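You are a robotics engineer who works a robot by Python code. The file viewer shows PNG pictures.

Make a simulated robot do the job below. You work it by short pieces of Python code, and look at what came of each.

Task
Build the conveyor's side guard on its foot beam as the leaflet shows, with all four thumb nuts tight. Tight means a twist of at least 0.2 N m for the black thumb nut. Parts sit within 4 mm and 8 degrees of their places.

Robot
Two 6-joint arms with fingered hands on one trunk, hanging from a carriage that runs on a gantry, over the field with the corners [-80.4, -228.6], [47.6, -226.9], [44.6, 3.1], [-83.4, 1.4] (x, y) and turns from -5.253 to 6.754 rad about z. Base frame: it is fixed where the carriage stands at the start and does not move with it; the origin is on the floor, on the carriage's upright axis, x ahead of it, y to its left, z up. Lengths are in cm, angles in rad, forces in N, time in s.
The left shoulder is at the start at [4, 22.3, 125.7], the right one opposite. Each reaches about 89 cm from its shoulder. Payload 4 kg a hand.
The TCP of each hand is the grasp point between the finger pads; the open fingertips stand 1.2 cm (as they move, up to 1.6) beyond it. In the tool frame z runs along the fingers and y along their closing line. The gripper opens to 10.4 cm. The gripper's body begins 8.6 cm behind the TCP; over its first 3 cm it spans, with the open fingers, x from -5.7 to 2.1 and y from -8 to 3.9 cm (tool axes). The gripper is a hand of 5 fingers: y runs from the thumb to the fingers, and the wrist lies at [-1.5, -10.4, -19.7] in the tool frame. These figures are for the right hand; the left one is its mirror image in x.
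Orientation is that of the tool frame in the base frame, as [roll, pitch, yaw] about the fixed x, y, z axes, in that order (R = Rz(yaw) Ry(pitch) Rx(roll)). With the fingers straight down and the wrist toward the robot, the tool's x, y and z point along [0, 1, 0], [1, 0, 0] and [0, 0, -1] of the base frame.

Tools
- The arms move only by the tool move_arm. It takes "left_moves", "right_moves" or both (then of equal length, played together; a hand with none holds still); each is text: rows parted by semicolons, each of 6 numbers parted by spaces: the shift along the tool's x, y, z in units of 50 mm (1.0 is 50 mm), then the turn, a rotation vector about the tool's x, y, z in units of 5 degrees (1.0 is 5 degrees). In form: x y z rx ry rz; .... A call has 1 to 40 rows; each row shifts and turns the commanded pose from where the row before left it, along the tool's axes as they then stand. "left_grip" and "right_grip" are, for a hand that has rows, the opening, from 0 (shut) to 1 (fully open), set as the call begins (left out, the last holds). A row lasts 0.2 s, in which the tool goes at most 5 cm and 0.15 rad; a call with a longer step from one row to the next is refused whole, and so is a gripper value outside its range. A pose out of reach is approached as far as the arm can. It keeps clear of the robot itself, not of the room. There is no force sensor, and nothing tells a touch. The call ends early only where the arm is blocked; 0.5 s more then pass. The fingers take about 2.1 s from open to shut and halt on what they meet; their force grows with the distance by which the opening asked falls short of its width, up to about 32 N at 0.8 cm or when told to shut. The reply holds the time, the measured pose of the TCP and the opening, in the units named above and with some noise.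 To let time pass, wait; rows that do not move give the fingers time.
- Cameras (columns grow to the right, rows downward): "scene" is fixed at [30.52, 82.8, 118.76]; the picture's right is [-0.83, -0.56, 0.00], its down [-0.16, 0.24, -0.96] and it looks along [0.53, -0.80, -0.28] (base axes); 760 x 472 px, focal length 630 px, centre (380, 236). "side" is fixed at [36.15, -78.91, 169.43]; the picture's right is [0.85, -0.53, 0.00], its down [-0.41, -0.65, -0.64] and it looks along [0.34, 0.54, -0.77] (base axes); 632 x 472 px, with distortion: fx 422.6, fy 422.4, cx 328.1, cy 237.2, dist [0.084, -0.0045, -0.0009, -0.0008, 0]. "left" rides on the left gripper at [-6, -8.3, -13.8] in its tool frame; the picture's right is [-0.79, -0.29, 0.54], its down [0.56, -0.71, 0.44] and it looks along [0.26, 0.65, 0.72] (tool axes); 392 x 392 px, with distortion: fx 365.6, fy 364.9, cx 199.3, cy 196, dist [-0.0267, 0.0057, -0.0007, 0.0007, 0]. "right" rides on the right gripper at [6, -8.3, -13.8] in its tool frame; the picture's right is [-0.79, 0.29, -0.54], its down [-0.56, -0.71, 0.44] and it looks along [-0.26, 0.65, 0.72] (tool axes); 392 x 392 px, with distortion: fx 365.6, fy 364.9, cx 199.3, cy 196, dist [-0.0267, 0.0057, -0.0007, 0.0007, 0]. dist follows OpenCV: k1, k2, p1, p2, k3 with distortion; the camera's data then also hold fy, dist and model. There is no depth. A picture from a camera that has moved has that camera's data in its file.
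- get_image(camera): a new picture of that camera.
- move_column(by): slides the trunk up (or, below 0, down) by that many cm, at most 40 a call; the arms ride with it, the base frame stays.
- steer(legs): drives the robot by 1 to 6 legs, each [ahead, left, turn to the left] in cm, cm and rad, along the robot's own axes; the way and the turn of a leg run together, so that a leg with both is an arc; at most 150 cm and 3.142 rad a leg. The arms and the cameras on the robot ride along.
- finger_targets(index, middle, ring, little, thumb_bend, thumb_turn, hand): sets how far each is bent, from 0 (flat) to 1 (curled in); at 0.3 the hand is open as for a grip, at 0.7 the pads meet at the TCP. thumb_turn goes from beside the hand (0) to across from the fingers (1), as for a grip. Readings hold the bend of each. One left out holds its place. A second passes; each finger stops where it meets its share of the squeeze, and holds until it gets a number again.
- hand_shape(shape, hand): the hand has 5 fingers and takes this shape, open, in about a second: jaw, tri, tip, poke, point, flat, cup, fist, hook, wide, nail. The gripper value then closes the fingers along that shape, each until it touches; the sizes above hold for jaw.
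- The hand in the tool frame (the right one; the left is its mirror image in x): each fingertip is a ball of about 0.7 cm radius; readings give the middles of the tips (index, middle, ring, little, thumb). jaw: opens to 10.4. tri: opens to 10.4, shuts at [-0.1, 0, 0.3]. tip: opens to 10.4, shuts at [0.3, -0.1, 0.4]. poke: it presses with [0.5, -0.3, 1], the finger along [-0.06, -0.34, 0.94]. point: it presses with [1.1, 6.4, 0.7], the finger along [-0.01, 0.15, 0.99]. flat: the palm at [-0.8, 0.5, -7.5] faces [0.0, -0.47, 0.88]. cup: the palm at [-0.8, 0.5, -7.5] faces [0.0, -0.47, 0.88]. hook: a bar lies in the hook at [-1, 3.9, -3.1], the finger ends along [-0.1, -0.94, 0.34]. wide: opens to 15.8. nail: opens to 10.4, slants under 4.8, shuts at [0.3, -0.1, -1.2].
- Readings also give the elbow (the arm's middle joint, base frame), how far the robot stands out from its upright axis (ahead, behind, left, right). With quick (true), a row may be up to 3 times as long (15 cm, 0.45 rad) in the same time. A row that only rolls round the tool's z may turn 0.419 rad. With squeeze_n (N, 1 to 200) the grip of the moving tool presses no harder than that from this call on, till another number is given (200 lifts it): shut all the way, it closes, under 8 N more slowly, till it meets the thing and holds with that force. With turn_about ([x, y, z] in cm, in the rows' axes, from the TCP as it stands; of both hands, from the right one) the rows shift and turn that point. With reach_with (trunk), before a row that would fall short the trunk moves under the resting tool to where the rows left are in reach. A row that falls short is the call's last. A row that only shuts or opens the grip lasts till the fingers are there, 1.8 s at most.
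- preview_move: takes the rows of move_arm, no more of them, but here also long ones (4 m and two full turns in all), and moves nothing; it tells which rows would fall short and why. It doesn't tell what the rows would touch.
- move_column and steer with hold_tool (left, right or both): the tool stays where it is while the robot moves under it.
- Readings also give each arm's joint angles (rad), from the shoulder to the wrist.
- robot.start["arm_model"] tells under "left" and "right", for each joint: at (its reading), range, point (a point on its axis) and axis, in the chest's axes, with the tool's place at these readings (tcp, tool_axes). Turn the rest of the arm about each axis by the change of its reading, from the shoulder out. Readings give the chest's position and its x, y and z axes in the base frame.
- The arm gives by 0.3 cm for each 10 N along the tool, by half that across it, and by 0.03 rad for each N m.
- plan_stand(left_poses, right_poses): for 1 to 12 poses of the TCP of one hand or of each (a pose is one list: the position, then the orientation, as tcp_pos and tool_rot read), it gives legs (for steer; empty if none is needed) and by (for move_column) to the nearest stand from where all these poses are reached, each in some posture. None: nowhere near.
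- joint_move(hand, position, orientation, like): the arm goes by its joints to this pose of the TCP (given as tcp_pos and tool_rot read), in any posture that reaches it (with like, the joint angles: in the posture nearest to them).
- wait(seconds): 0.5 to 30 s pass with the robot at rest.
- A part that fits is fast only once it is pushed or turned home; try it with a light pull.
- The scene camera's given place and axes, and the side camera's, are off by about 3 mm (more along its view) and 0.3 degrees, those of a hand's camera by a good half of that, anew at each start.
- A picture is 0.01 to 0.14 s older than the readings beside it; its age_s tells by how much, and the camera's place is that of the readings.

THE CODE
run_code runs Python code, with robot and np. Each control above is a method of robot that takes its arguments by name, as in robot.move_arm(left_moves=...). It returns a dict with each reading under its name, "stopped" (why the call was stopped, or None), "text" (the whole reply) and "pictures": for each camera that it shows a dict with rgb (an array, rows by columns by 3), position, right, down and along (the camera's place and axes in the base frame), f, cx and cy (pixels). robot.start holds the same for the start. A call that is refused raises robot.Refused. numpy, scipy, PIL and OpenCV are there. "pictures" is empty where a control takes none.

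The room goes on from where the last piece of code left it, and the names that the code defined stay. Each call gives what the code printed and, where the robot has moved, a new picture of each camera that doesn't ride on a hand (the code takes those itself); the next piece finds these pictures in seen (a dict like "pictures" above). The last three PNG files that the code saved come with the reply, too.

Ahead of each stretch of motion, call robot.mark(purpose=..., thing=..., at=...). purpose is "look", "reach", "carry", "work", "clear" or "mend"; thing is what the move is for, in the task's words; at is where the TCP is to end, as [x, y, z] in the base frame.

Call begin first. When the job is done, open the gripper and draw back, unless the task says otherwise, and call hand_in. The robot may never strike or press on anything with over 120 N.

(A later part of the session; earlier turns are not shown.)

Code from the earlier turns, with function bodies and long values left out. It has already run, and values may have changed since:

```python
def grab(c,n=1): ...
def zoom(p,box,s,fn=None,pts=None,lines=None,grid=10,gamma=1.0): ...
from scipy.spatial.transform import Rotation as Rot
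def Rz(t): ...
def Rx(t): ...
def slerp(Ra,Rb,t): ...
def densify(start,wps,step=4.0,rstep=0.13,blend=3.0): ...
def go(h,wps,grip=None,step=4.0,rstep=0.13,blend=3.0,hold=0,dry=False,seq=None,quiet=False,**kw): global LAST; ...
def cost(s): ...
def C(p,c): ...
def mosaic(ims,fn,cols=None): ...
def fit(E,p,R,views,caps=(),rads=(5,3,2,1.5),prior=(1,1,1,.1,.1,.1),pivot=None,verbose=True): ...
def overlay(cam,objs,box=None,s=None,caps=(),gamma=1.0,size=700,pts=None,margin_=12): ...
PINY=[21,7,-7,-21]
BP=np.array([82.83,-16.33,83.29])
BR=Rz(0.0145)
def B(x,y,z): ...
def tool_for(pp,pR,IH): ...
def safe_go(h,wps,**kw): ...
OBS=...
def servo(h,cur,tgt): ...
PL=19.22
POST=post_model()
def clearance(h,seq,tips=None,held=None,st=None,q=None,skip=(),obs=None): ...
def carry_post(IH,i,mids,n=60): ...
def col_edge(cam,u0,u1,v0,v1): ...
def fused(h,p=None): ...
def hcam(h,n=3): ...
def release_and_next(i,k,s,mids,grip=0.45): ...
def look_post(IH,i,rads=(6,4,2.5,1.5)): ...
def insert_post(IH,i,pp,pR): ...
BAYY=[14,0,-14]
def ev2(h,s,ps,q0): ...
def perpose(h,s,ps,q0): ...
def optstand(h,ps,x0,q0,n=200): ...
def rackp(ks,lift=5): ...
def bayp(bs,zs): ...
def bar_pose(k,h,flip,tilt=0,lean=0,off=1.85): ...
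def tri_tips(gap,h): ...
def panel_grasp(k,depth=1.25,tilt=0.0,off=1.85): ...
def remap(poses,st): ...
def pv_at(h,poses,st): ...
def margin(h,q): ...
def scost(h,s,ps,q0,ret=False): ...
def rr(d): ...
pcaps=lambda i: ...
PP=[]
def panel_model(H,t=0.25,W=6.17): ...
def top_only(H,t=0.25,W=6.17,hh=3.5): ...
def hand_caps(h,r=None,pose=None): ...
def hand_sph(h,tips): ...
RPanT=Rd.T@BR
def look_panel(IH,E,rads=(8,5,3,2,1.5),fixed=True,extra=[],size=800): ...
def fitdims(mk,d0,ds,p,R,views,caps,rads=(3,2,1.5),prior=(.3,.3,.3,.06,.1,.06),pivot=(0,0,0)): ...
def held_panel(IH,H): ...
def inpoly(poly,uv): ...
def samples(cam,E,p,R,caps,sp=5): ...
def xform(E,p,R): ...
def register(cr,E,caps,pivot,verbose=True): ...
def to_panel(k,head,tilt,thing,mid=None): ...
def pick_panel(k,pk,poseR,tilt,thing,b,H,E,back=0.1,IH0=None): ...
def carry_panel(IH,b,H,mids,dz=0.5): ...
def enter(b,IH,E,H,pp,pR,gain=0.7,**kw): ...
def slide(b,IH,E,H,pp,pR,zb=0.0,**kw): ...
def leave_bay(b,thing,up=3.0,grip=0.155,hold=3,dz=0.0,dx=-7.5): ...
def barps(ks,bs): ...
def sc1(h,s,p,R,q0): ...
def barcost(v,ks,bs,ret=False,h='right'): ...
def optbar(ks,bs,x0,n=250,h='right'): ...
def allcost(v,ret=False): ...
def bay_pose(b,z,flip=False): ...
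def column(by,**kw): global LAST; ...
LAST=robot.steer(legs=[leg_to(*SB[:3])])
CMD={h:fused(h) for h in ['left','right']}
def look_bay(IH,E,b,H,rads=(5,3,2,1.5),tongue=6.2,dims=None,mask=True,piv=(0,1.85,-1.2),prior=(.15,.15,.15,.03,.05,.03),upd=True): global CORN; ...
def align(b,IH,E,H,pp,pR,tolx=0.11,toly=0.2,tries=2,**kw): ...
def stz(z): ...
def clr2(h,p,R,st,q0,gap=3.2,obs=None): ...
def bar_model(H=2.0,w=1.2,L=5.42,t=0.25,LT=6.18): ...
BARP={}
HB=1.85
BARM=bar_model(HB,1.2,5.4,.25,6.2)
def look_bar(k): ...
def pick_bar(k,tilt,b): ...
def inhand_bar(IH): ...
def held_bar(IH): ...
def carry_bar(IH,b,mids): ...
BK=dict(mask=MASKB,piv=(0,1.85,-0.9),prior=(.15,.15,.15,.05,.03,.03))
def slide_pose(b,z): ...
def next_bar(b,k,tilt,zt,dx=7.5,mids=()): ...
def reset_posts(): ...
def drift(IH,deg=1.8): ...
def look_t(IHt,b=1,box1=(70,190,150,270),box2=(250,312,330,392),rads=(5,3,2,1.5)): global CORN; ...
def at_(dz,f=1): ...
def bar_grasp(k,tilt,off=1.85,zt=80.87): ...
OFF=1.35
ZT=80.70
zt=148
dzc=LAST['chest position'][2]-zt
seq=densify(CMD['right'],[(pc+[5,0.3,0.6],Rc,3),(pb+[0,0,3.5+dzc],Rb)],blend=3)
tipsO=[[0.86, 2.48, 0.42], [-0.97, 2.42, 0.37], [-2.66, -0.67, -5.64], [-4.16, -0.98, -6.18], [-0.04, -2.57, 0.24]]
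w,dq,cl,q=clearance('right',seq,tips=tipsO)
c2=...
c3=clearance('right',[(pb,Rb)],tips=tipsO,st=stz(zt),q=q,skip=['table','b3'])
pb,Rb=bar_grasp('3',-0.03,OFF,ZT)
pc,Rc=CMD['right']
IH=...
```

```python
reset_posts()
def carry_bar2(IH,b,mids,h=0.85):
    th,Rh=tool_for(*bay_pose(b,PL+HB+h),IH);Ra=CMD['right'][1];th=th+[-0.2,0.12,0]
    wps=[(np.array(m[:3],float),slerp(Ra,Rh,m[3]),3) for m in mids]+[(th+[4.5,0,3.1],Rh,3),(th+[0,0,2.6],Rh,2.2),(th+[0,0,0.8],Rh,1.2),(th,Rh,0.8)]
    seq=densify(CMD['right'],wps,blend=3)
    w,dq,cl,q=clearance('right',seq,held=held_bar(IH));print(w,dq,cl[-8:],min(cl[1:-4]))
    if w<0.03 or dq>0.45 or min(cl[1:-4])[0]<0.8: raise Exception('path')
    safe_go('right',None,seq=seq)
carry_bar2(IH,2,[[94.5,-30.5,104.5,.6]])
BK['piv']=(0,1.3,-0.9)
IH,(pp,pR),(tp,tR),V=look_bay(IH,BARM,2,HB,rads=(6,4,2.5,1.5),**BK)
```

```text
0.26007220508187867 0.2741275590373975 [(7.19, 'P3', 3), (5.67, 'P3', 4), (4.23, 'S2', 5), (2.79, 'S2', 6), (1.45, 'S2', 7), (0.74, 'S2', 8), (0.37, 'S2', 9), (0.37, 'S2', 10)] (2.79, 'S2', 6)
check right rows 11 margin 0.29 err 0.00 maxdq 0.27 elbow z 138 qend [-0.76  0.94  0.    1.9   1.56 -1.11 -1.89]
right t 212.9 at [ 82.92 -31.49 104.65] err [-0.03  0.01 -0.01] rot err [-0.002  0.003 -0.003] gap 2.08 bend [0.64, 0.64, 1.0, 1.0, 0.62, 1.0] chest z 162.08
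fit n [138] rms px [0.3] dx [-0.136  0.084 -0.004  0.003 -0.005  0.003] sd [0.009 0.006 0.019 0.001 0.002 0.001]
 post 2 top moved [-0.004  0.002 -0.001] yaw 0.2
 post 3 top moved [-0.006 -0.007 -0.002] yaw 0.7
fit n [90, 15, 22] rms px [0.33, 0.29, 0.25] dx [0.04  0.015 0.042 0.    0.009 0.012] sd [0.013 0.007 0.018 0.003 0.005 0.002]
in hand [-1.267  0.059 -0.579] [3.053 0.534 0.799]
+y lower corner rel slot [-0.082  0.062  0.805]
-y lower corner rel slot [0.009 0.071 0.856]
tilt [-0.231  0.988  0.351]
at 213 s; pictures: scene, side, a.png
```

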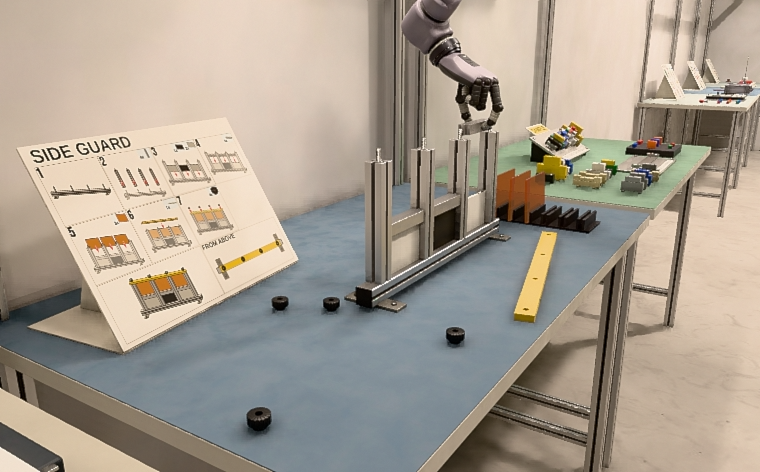

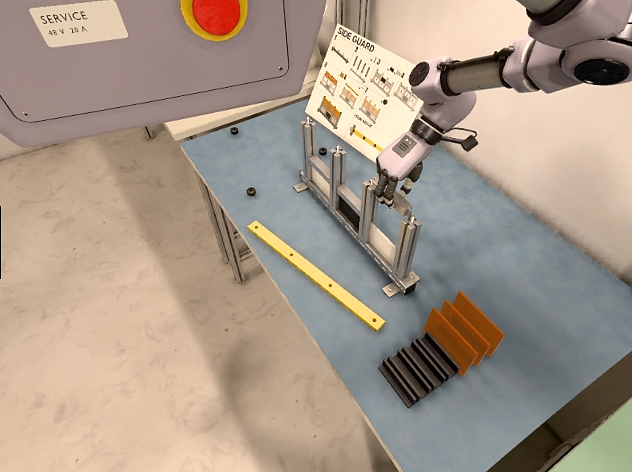

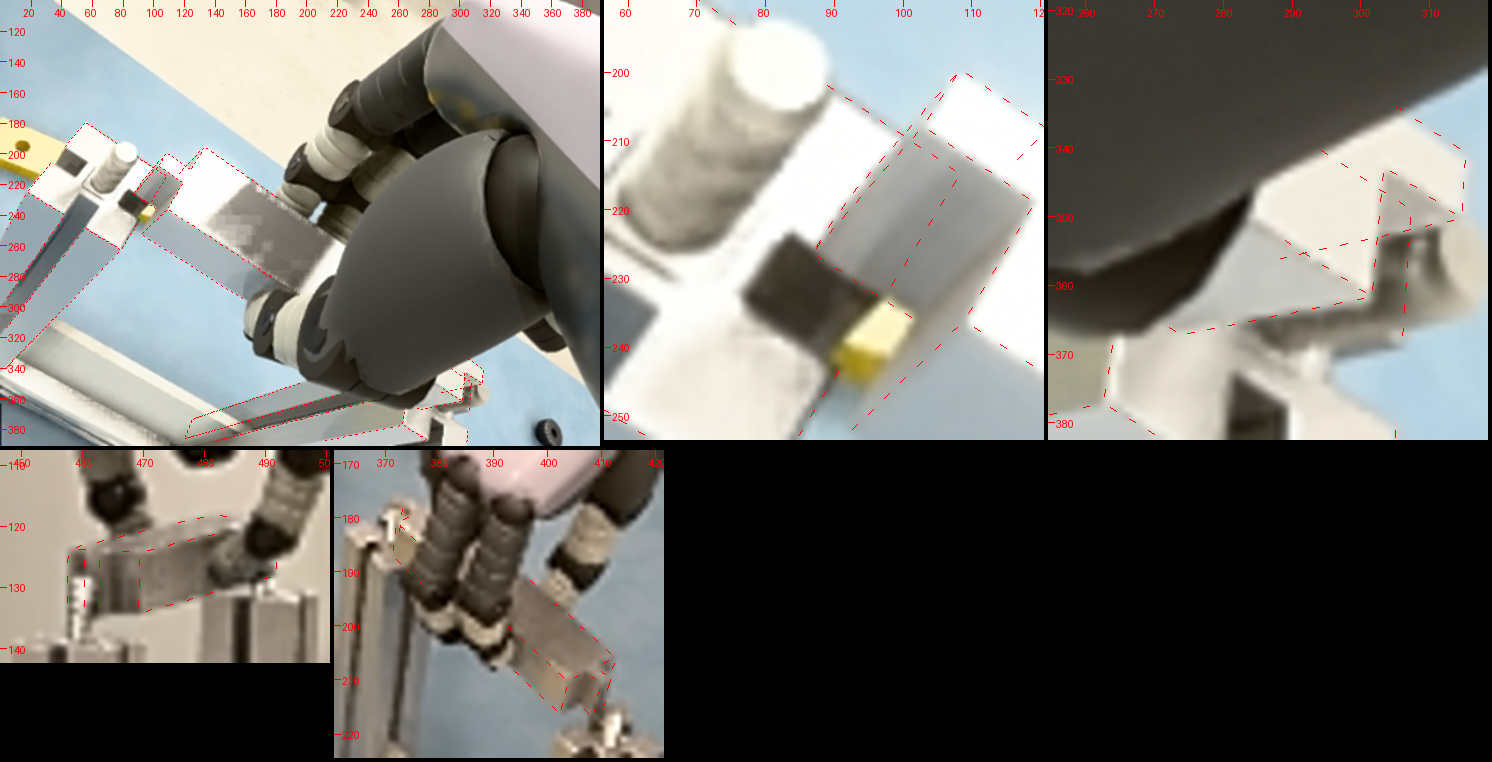

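```python
tg=bay_pose(2,PL+HB+0.22)
w=servo('right',(pp,pR),(tg[0]+[0.05,0.02,0],tg[1]))
go('right',[w],step=0.3,hold=1)
IH,(pp,pR),(tp,tR),V=look_bay(IH,BARM,2,HB,**BK)
```

```text
check right rows 4 margin 0.40 err 0.00 maxdq 0.02 elbow z 145 qend [-0.75  0.92  0.    1.89  1.52 -1.11 -1.88]
right t 213.8 at [ 83.15 -31.47 103.99] err [ 0.14  0.07 -0.05] rot err [-0.002  0.001  0.002] gap 2.08 bend [0.64, 0.64, 1.0, 1.0, 0.62, 1.0] chest z 162.08
fit n [146] rms px [0.22] dx [-0.123  0.112 -0.099  0.006 -0.002 -0.005] sd [0.01  0.006 0.033 0.001 0.002 0.002]
 post 2 top moved [-0.07   0.112  0.001] yaw 0.3
 post 3 top moved [-0.004 -0.003 -0.002] yaw 1.0
fit n [93, 14, 23] rms px [0.38, 0.49, 0.29] dx [-0.036  0.012 -0.059  0.009 -0.001 -0.005] sd [0.013 0.008 0.019 0.003 0.005 0.002]
in hand [-1.272  0.088 -0.531] [ 3.135 -0.     1.067]
+y lower corner rel slot [ 0.133 -0.027  0.322]
-y lower corner rel slot [0.176 0.098 0.245]
tilt [ 0.396 -0.384  0.399]
at 214 s; pictures: scene, side, a.png
```

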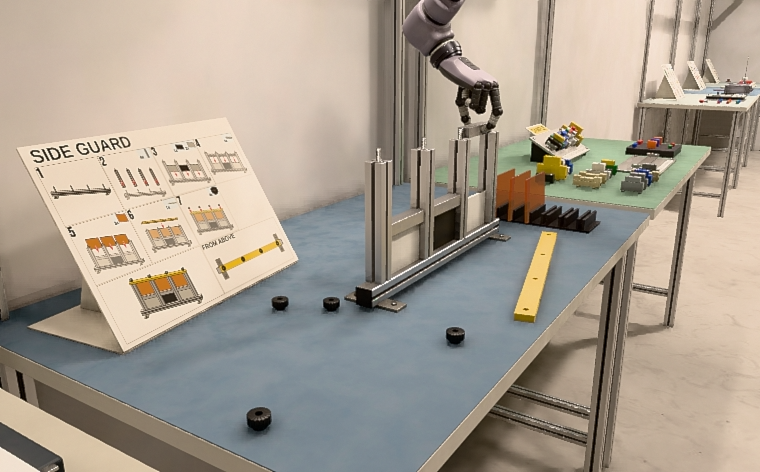

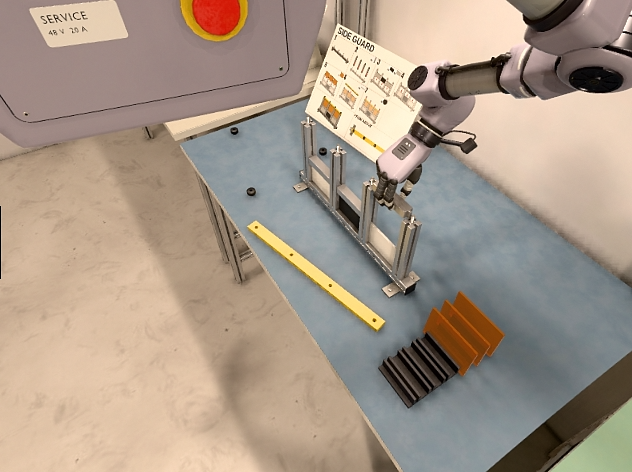

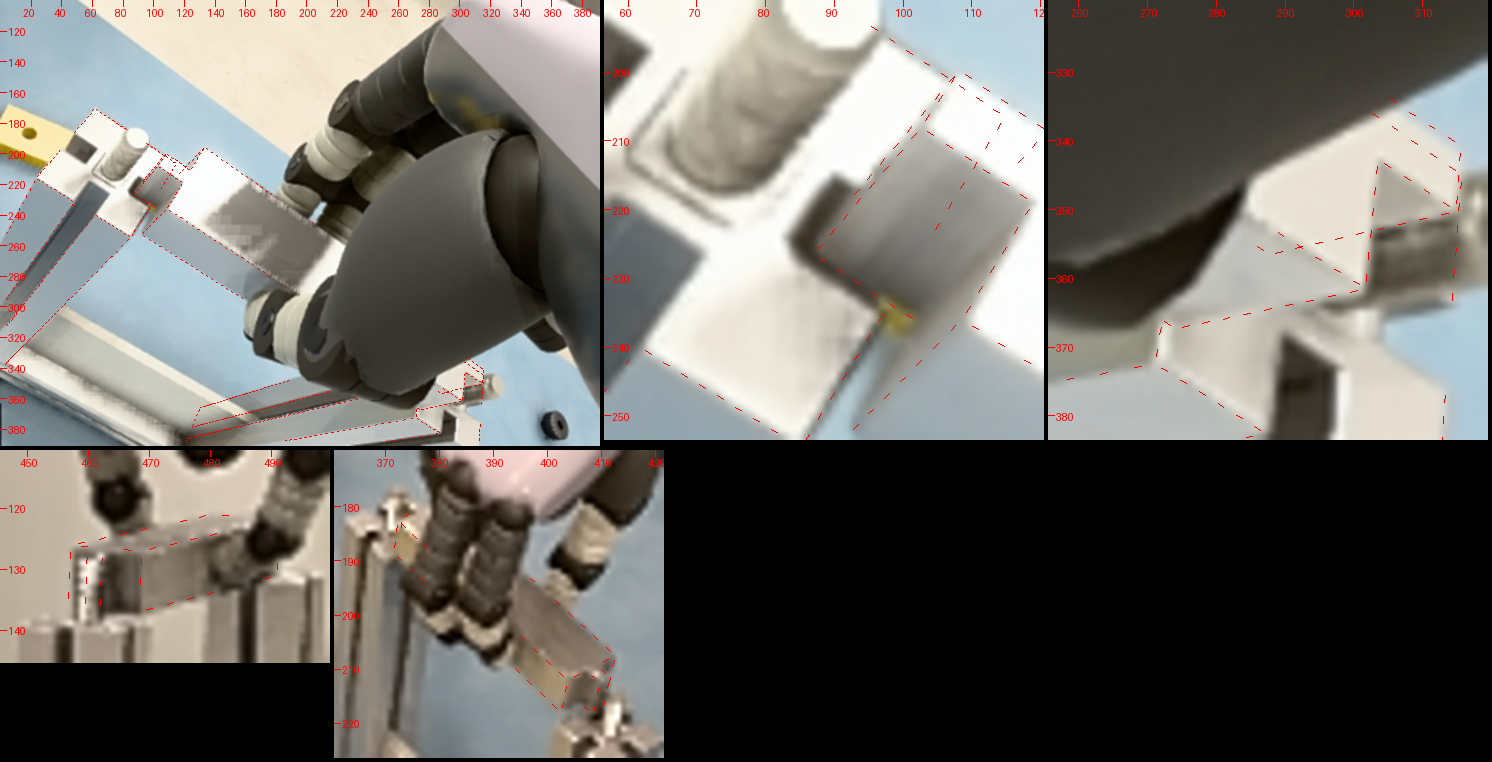

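```python
p0_,R0_=CMD['right']
go('right',None,seq=[(p0_+[-0.09,-0.04,-0.08],R0_)],hold=1)
IH,(pp,pR),(tp,tR),V=look_bay(IH,BARM,2,HB,**BK)
if np.abs(CORN[:,0]-0.03).max()<0.08 and abs(CORN[:,1].mean()-0.02)<0.08:
    p0_,R0_=CMD['right']
    go('right',None,seq=[(p0_+[0,0,-d],R0_) for d in(.15,.35,.65)])
    IH,(pp,pR),(tp,tR),V=look_bay(IH,BARM,2,HB,rads=(6,4,2.5,1.5),**BK)
```

```text
check right rows 2 margin 0.40 err 0.00 maxdq 0.01 elbow z 145 qend [-0.75  0.91  0.    1.89  1.52 -1.11 -1.88]
right t 214.4 at [ 82.96 -31.5  103.87] err [ 0.04  0.08 -0.09] rot err [0.    0.001 0.003] gap 2.08 bend [0.64, 0.64, 1.0, 1.0, 0.62, 1.0] chest z 162.08
fit n [147] rms px [0.24] dx [-0.23   0.059 -0.136  0.004 -0.001  0.002] sd [0.013 0.006 0.019 0.001 0.002 0.002]
 post 2 top moved [0.006 0.013 0.001] yaw -0.2
 post 3 top moved [-0.075  0.002 -0.   ] yaw 0.8
fit n [88, 13, 21] rms px [0.39, 0.54, 0.3] dx [ 0.017 -0.016  0.025  0.004 -0.001  0.001] sd [0.014 0.01  0.021 0.003 0.005 0.002]
in hand [-1.253  0.075 -0.562] [ 3.21  -0.216  1.013]
+y lower corner rel slot [ 0.097 -0.057  0.333]
-y lower corner rel slot [0.145 0.079 0.17 ]
tilt [ 0.8   -0.502  0.084]
at 214 s; pictures: scene, side, a.png
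```

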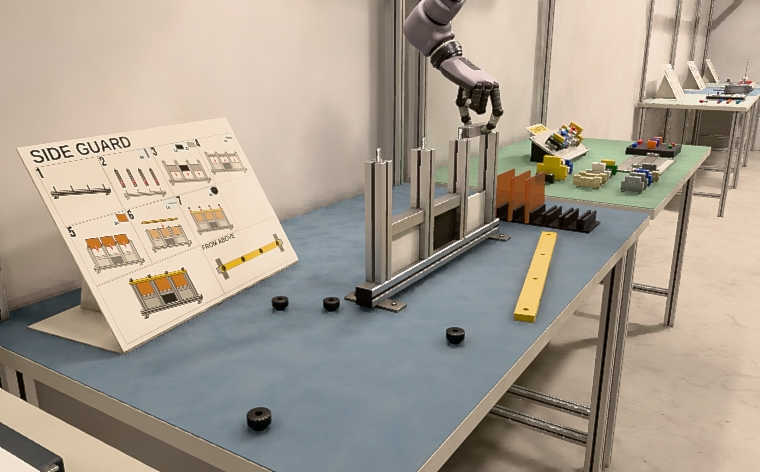

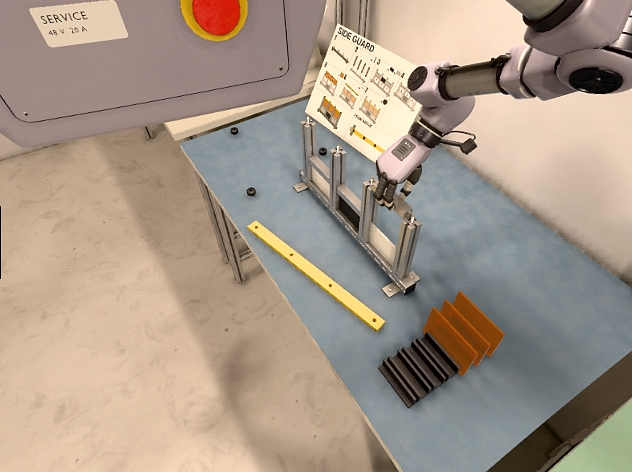

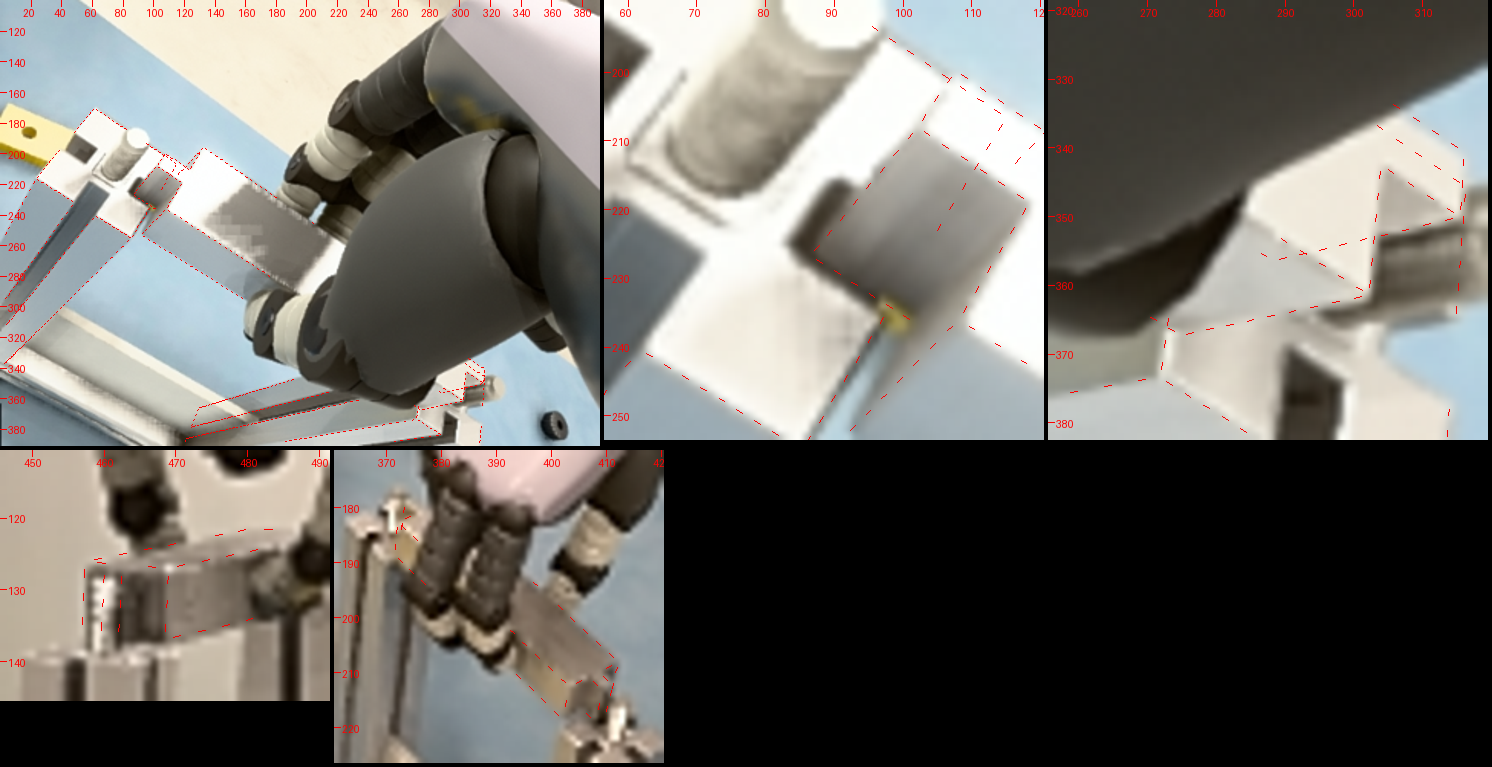

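```python
p0_,R0_=CMD['right']
go('right',None,seq=[(p0_+[-0.06,-0.04,-0.08],R0_),(p0_+[-0.08,-0.05,-0.25],R0_),(p0_+[-0.08,-0.05,-0.45],R0_),(p0_+[-0.08,-0.05,-0.7],R0_)])
IH,(pp,pR),(tp,tR),V=look_bay(IH,BARM,2,HB,rads=(6,4,2.5,1.5),**BK)
```

```text
check right rows 4 margin 0.40 err 0.00 maxdq 0.01 elbow z 144 qend [-0.73  0.88  0.    1.87  1.5  -1.14 -1.9 ]
right t 215.6 at [ 82.92 -31.59 103.11] err [ 0.08  0.05 -0.16] rot err [ 0.001 -0.001  0.001] gap 1.99 bend [0.64, 0.64, 1.0, 1.0, 0.63, 1.0] chest z 162.08
fit n [165] rms px [0.25] dx [-0.16   0.075 -0.124  0.003 -0.002 -0.004] sd [0.008 0.005 0.016 0.001 0.001 0.001]
 post 2 top moved [ 0.004 -0.013 -0.   ] yaw -0.1
 post 3 top moved [-0.003 -0.002 -0.002] yaw 0.7
fit n [92, 11, 22] rms px [0.36, 0.49, 0.32] dx [ 0.003 -0.045 -0.051  0.113 -0.004 -0.023] sd [0.015 0.009 0.022 0.004 0.005 0.002]
in hand [-1.096  0.058 -0.653] [ 3.618 -6.709  2.172]
+y lower corner rel slot [ 0.158 -0.039  0.413]
-y lower corner rel slot [-0.007  0.19  -1.179]
tilt [ 7.421 -0.824 -0.989]
at 216 s; pictures: scene, side, a.png
```

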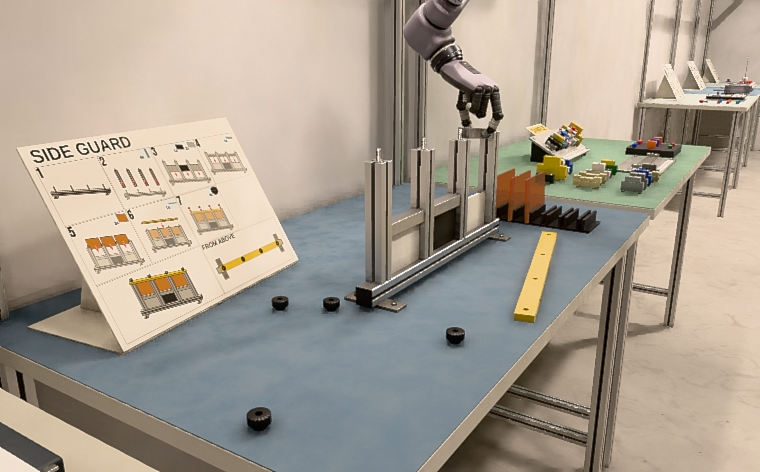

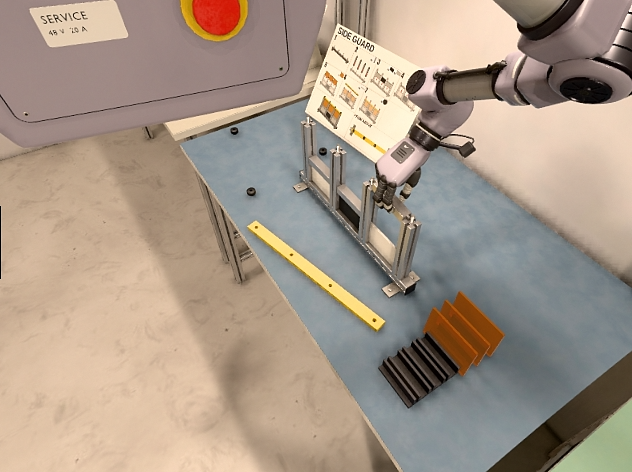

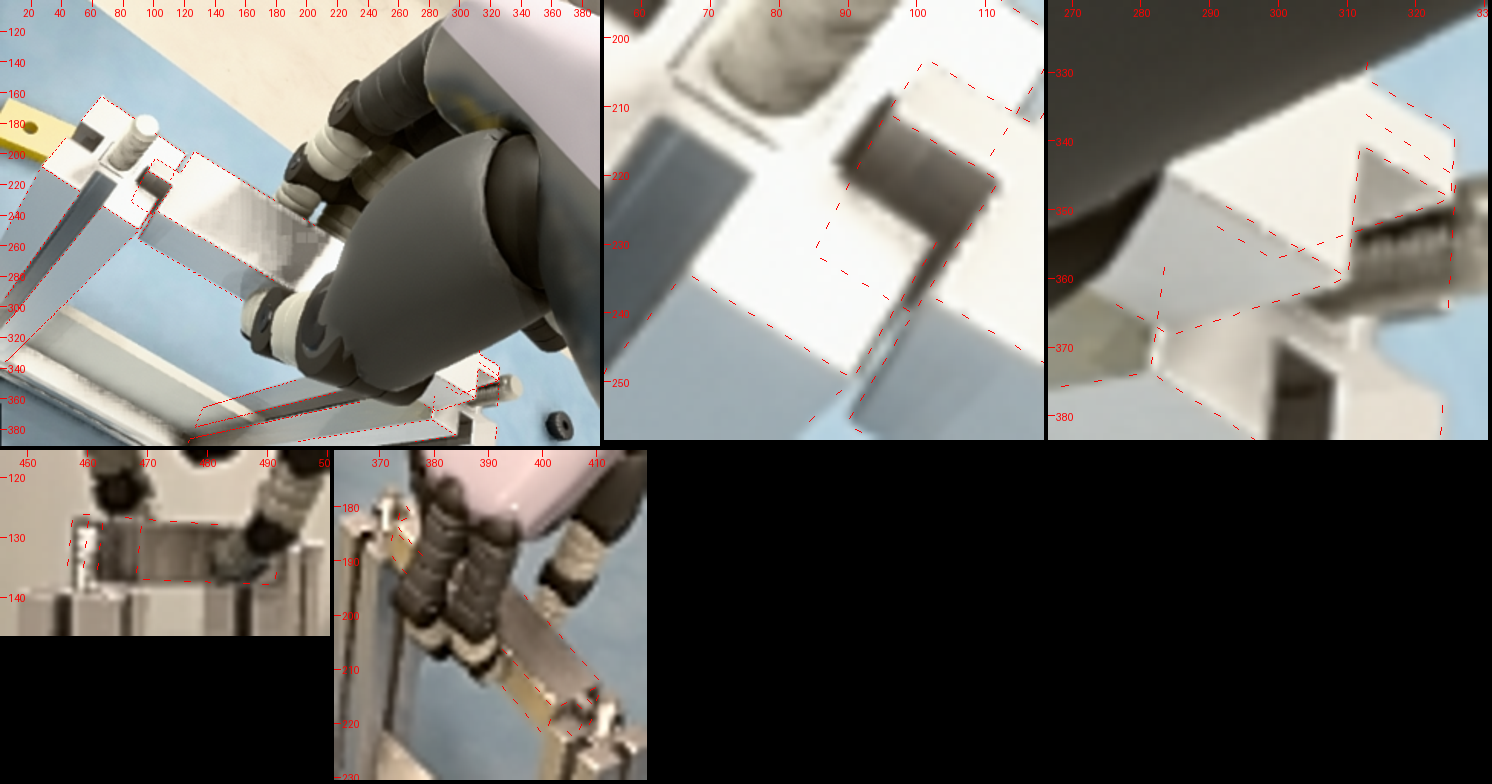

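```python
cr,(tp,tR)=hcam('right',4)
sc=C(grab('scene',12),'scene');sd=C(grab('side',12),'side')
objs=[(BARM,pp,pR),(POST,*PP[2]),(POST,*PP[3])]
mosaic([zoom(sc,(442,118,502,152),16,None,grid=5),overlay(sc,objs,box=(442,118,502,152),size=960),zoom(sd,(358,170,392,204),20,None,grid=5),zoom(cr,(260,320,350,392),10,None,grid=10)],'a.png',2)
caps=hand_caps('right',pose=(tp,tR))
for i in range(4):
    Qi=fit(POST,B(0,PINY[i],0),BR,[sc,sd],caps+[(pp+pR@np.array([0,-6,-1]),pp+pR@np.array([0,6,-1]),1.3)],rads=(2.5,1.5),prior=(.03,.03,.3,.01,.01,.03),verbose=False);print(i,BR.T@(Qi[0]+Qi[1][:,2]*PL-B(0,PINY[i],PL)))
```

```text
0 [-0.008 -0.114 -0.04 ]
1 [ 0.039 -0.134 -0.022]
2 [-0.025 -0.089  0.005]
3 [-0.053 -0.044 -0.104]
at 216 s; pictures: a.png
```

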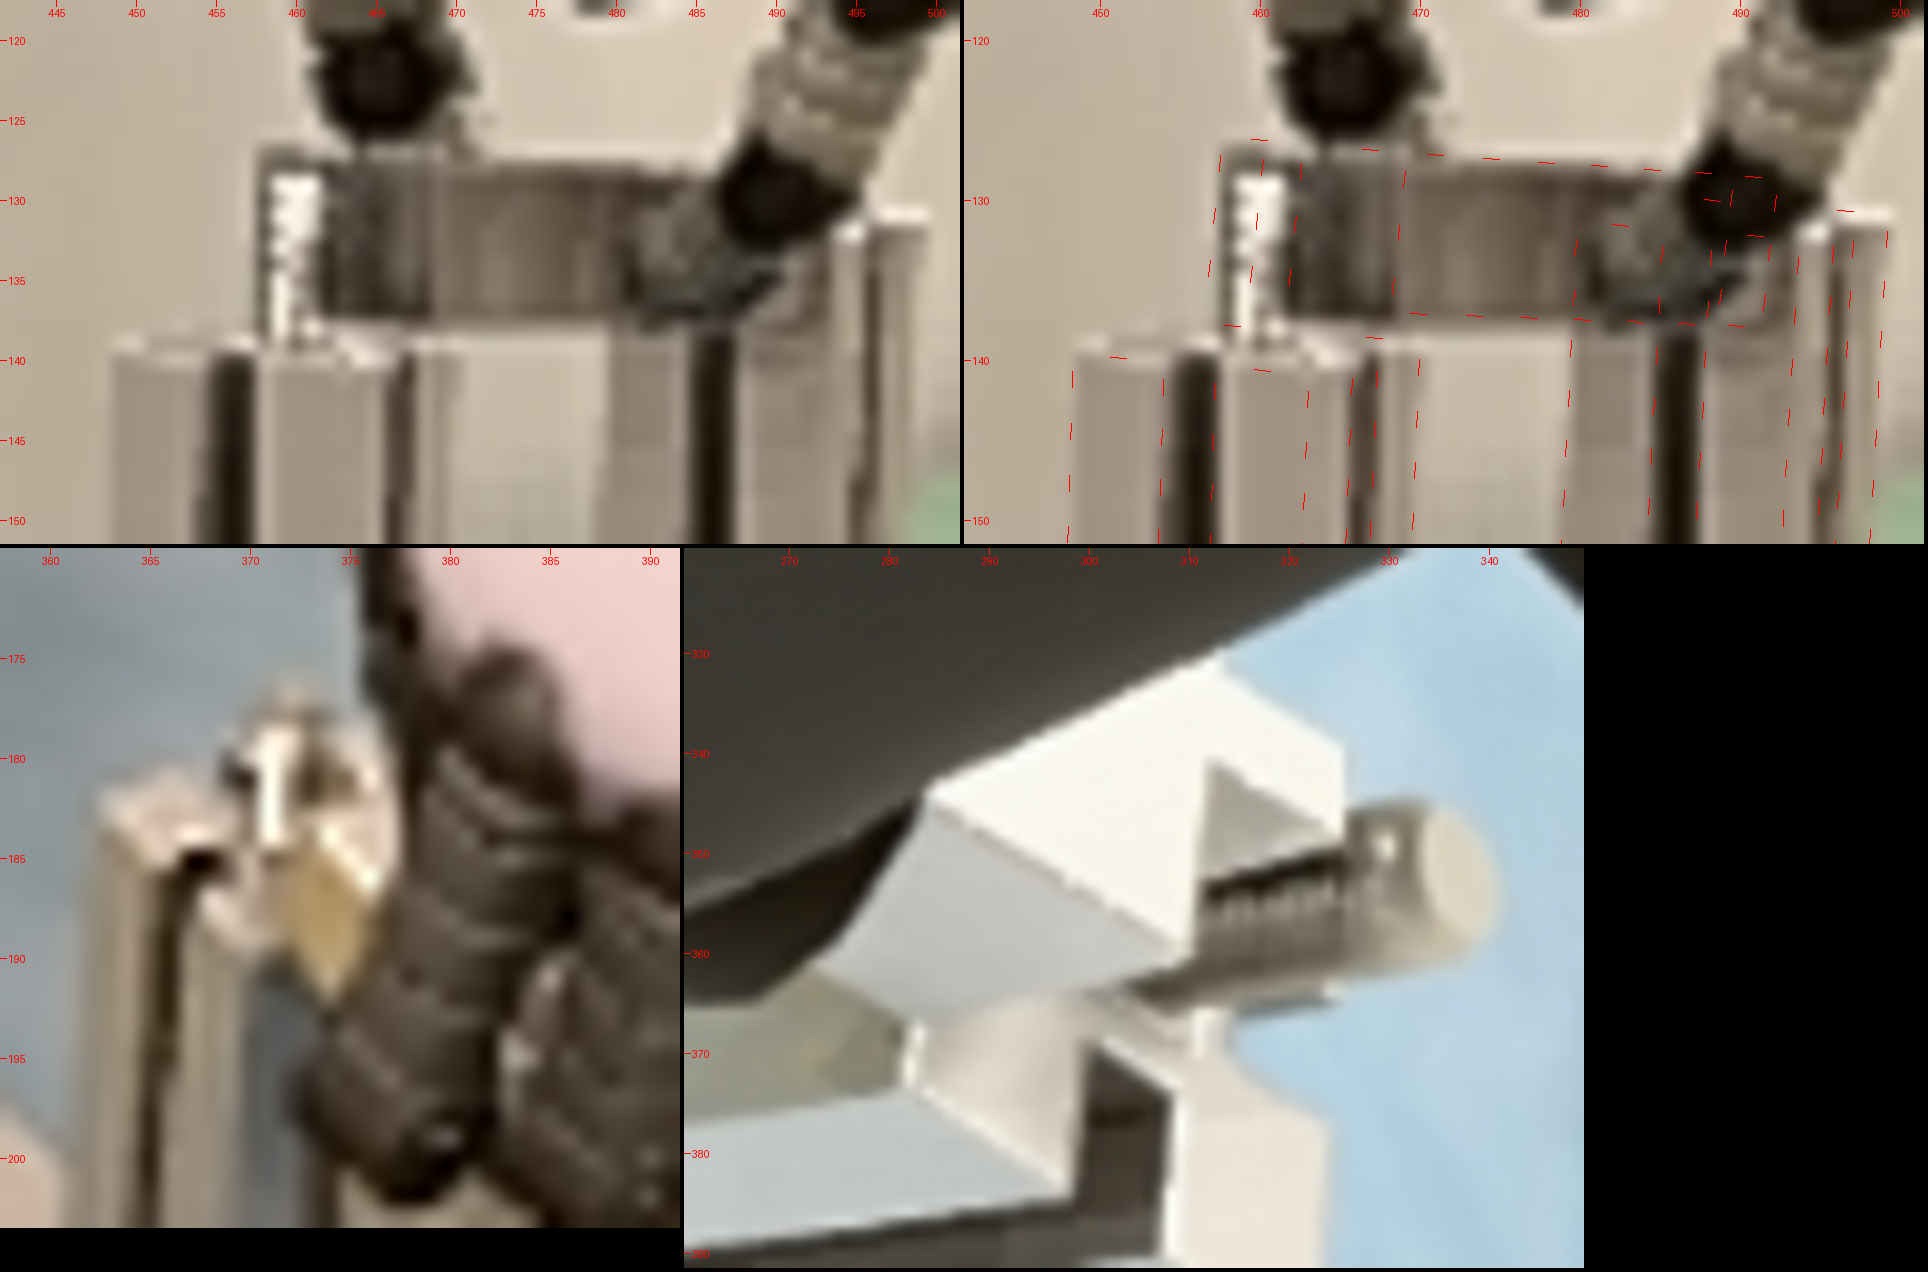

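```python
robot.mark(purpose='mend',thing='cross bar',at=(CMD['right'][0]+[-.07,-.1,.2]).tolist())
cn=pp+pR@np.array([0,6.2,-HB])
Rt=Rz(np.radians(0.75))@pR
pt=cn+[0,-0.1,0.2]-Rt@np.array([0,6.2,-HB])
w1=servo('right',(pp,pR),(pt,Rt));print(w1[0]-CMD['right'][0])
go('right',None,seq=[(CMD['right'][0]+[0,0,.2],CMD['right'][1]),w1],hold=1)
reset_posts()
IH,(pp,pR),(tp,tR),V=look_bay(IH,BARM,2,HB,rads=(5,3,2,1.5),**BK)
```

```text
[-0.062 -0.103  0.2  ]
check right rows 3 margin 0.41 err 0.00 maxdq 0.01 elbow z 144 qend [-0.74  0.88  0.    1.88  1.49 -1.14 -1.9 ]
right t 216.3 at [ 82.97 -31.72 103.33] err [ 0.2   0.02 -0.13] rot err [ 0.001 -0.     0.001] gap 1.98 bend [0.64, 0.64, 1.0, 1.0, 0.63, 1.0] chest z 162.08
fit n [161] rms px [0.3] dx [-0.111 -0.012  0.035  0.006 -0.001 -0.001] sd [0.01  0.005 0.018 0.001 0.002 0.001]
 post 2 top moved [-0.003  0.018  0.   ] yaw -0.0
 post 3 top moved [-0.026 -0.017 -0.014] yaw 0.6
fit n [72, 8, 23] rms px [0.5, 0.59, 0.36] dx [ 0.062 -0.09   0.256 -0.04   0.008  0.001] sd [0.016 0.011 0.024 0.005 0.006 0.002]
in hand [-1.046  0.001 -0.865] [ 3.094 -4.439  2.205]
+y lower corner rel slot [ 0.046 -0.134  0.386]
-y lower corner rel slot [-0.011 -0.054 -0.669]
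tilt [ 4.949 -0.391 -0.424]
at 216 s; pictures: scene, side, a.png
```

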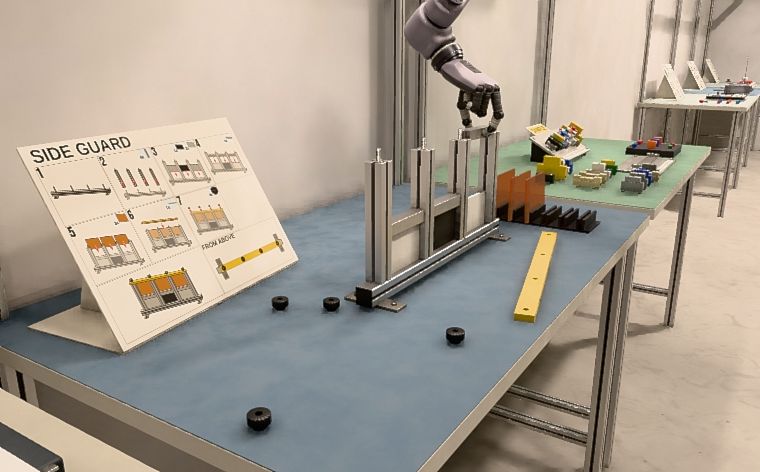

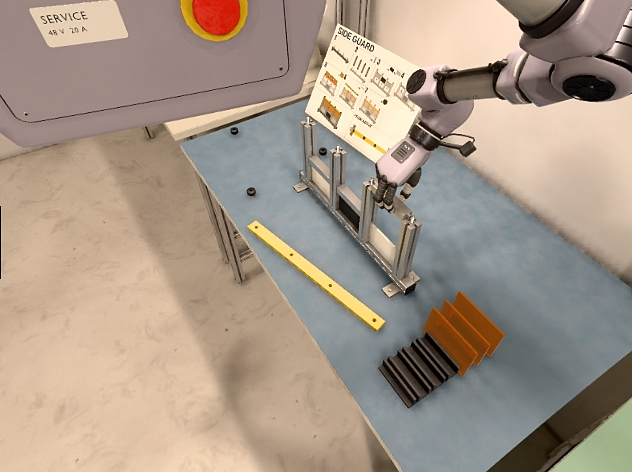

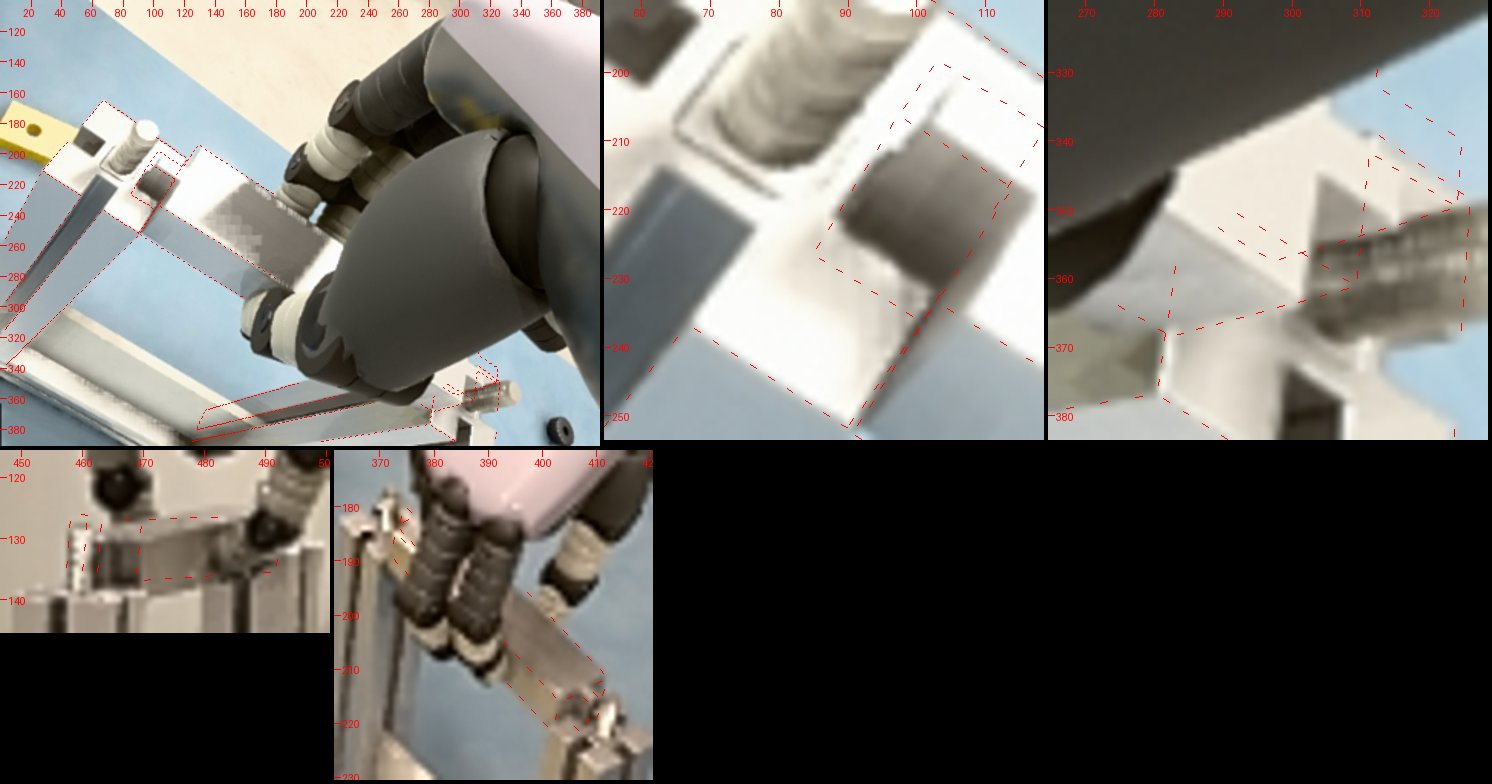

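```python
IHl=(np.array([-1.25,0.06,-0.55]),Rot.from_rotvec(np.radians([3.2,-1.5,1.5])).as_matrix()@RPanT)
reset_posts()
IH,(pp,pR),(tp,tR),V=look_bay(IHl,BARM,2,HB,rads=(6,4,2.5,1.5),**BK)
```

```text
fit n [162] rms px [0.31] dx [-0.111 -0.01   0.031  0.006 -0.001 -0.001] sd [0.01  0.005 0.018 0.001 0.002 0.001]
 post 2 top moved [0.002 0.022 0.   ] yaw -0.2
 post 3 top moved [-0.027 -0.018 -0.016] yaw 0.6
fit n [83, 16, 21] rms px [0.39, 0.32, 0.21] dx [ 0.029 -0.057  0.052 -0.013  0.008 -0.007] sd [0.014 0.009 0.02  0.003 0.005 0.002]
in hand [-1.204  0.018 -0.588] [ 2.73  -0.753  1.941]
+y lower corner rel slot [-0.039 -0.077 -0.288]
-y lower corner rel slot [-0.018 -0.034 -0.549]
tilt [ 1.28  -0.083 -0.066]
at 216 s; pictures: a.png
```

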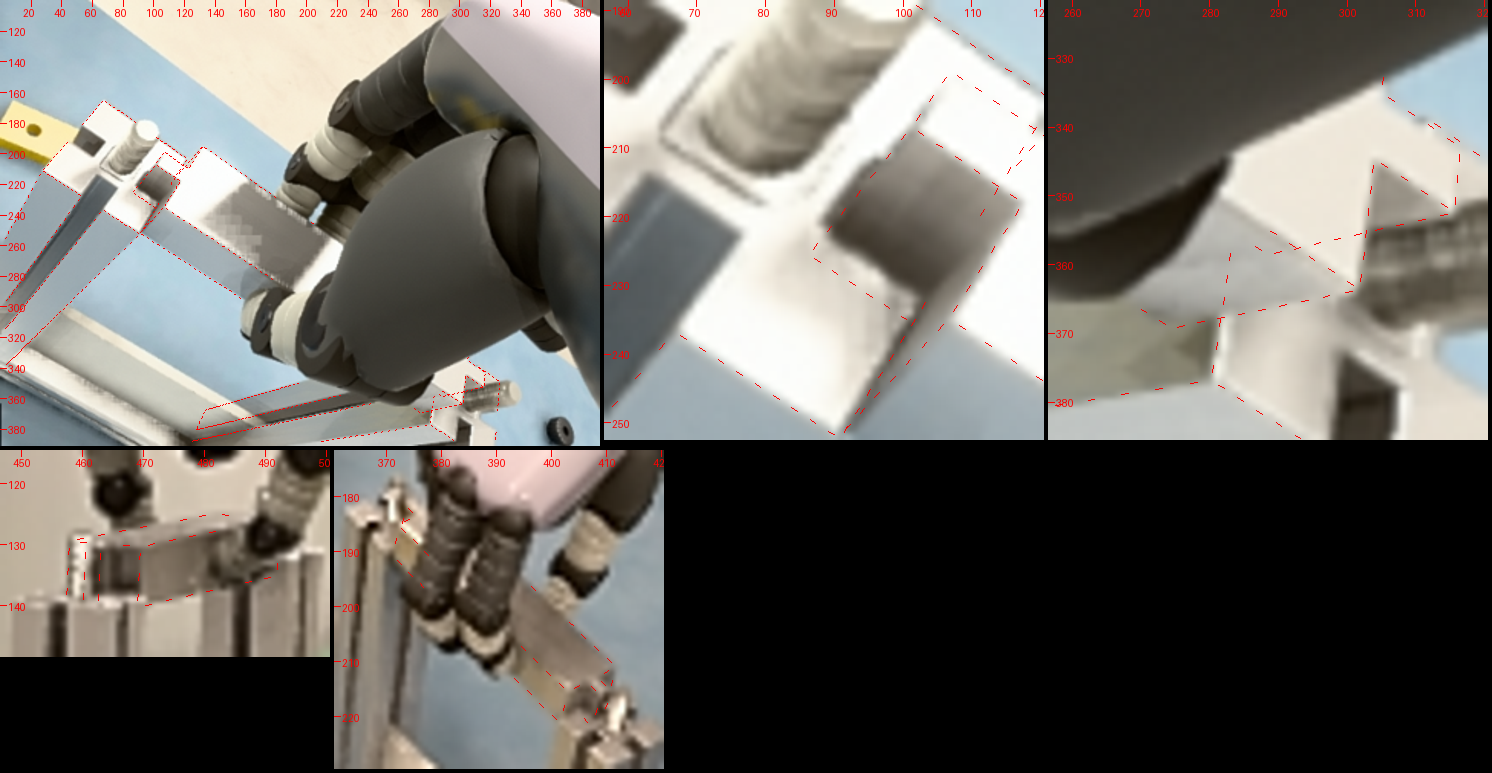

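```python
robot.mark(purpose='carry',thing='cross bar',at=B(0,BAYY[2]-OFF,8.6).tolist())
CORN[:,2]-=0.3
IH,(pp,pR),(tp,tR),V=slide(2,IH,BARM,HB,pp,pR,zb=7.2,**BK)
print([BR.T@(pp+pR@np.array([0,s*6.2,-HB])-BP) for s in(-1,1)])
```

```text
0.47417743850637306 (0.72, 'P2', 5)
check right rows 9 margin 0.45 err 0.00 maxdq 0.08 elbow z 133 qend [-0.4   0.52  0.    1.36  1.24 -1.34 -2.2 ]
right t 218.3 at [ 82.99 -31.68  91.89] err [ 0.18 -0.04 -0.04] rot err [-0.005 -0.002 -0.004] gap 1.97 bend [0.64, 0.64, 1.0, 1.0, 0.63, 1.0] chest z 162.08
fit n [271] rms px [0.23] dx [-0.064 -0.006 -0.002  0.     0.    -0.006] sd [0.013 0.003 0.007 0.    0.001 0.001]
fit n [53, 5, 10] rms px [0.4, 0.21, 0.48] dx [-0.011 -0.    -0.018  0.014 -0.011  0.004] sd [0.023 0.015 0.033 0.006 0.006 0.004]
in hand [-1.193  0.046 -0.586] [ 3.405 -1.516  1.679]
+y lower corner rel slot [ -0.127  -0.05  -11.808]
-y lower corner rel slot [ -0.016  -0.009 -11.968]
tilt [ 0.813 -0.858  0.34 ]
[array([-0.117, -7.868,  7.413]), array([ -0.043, -20.267,   7.238])]
at 218 s; pictures: scene, side, a.png
```

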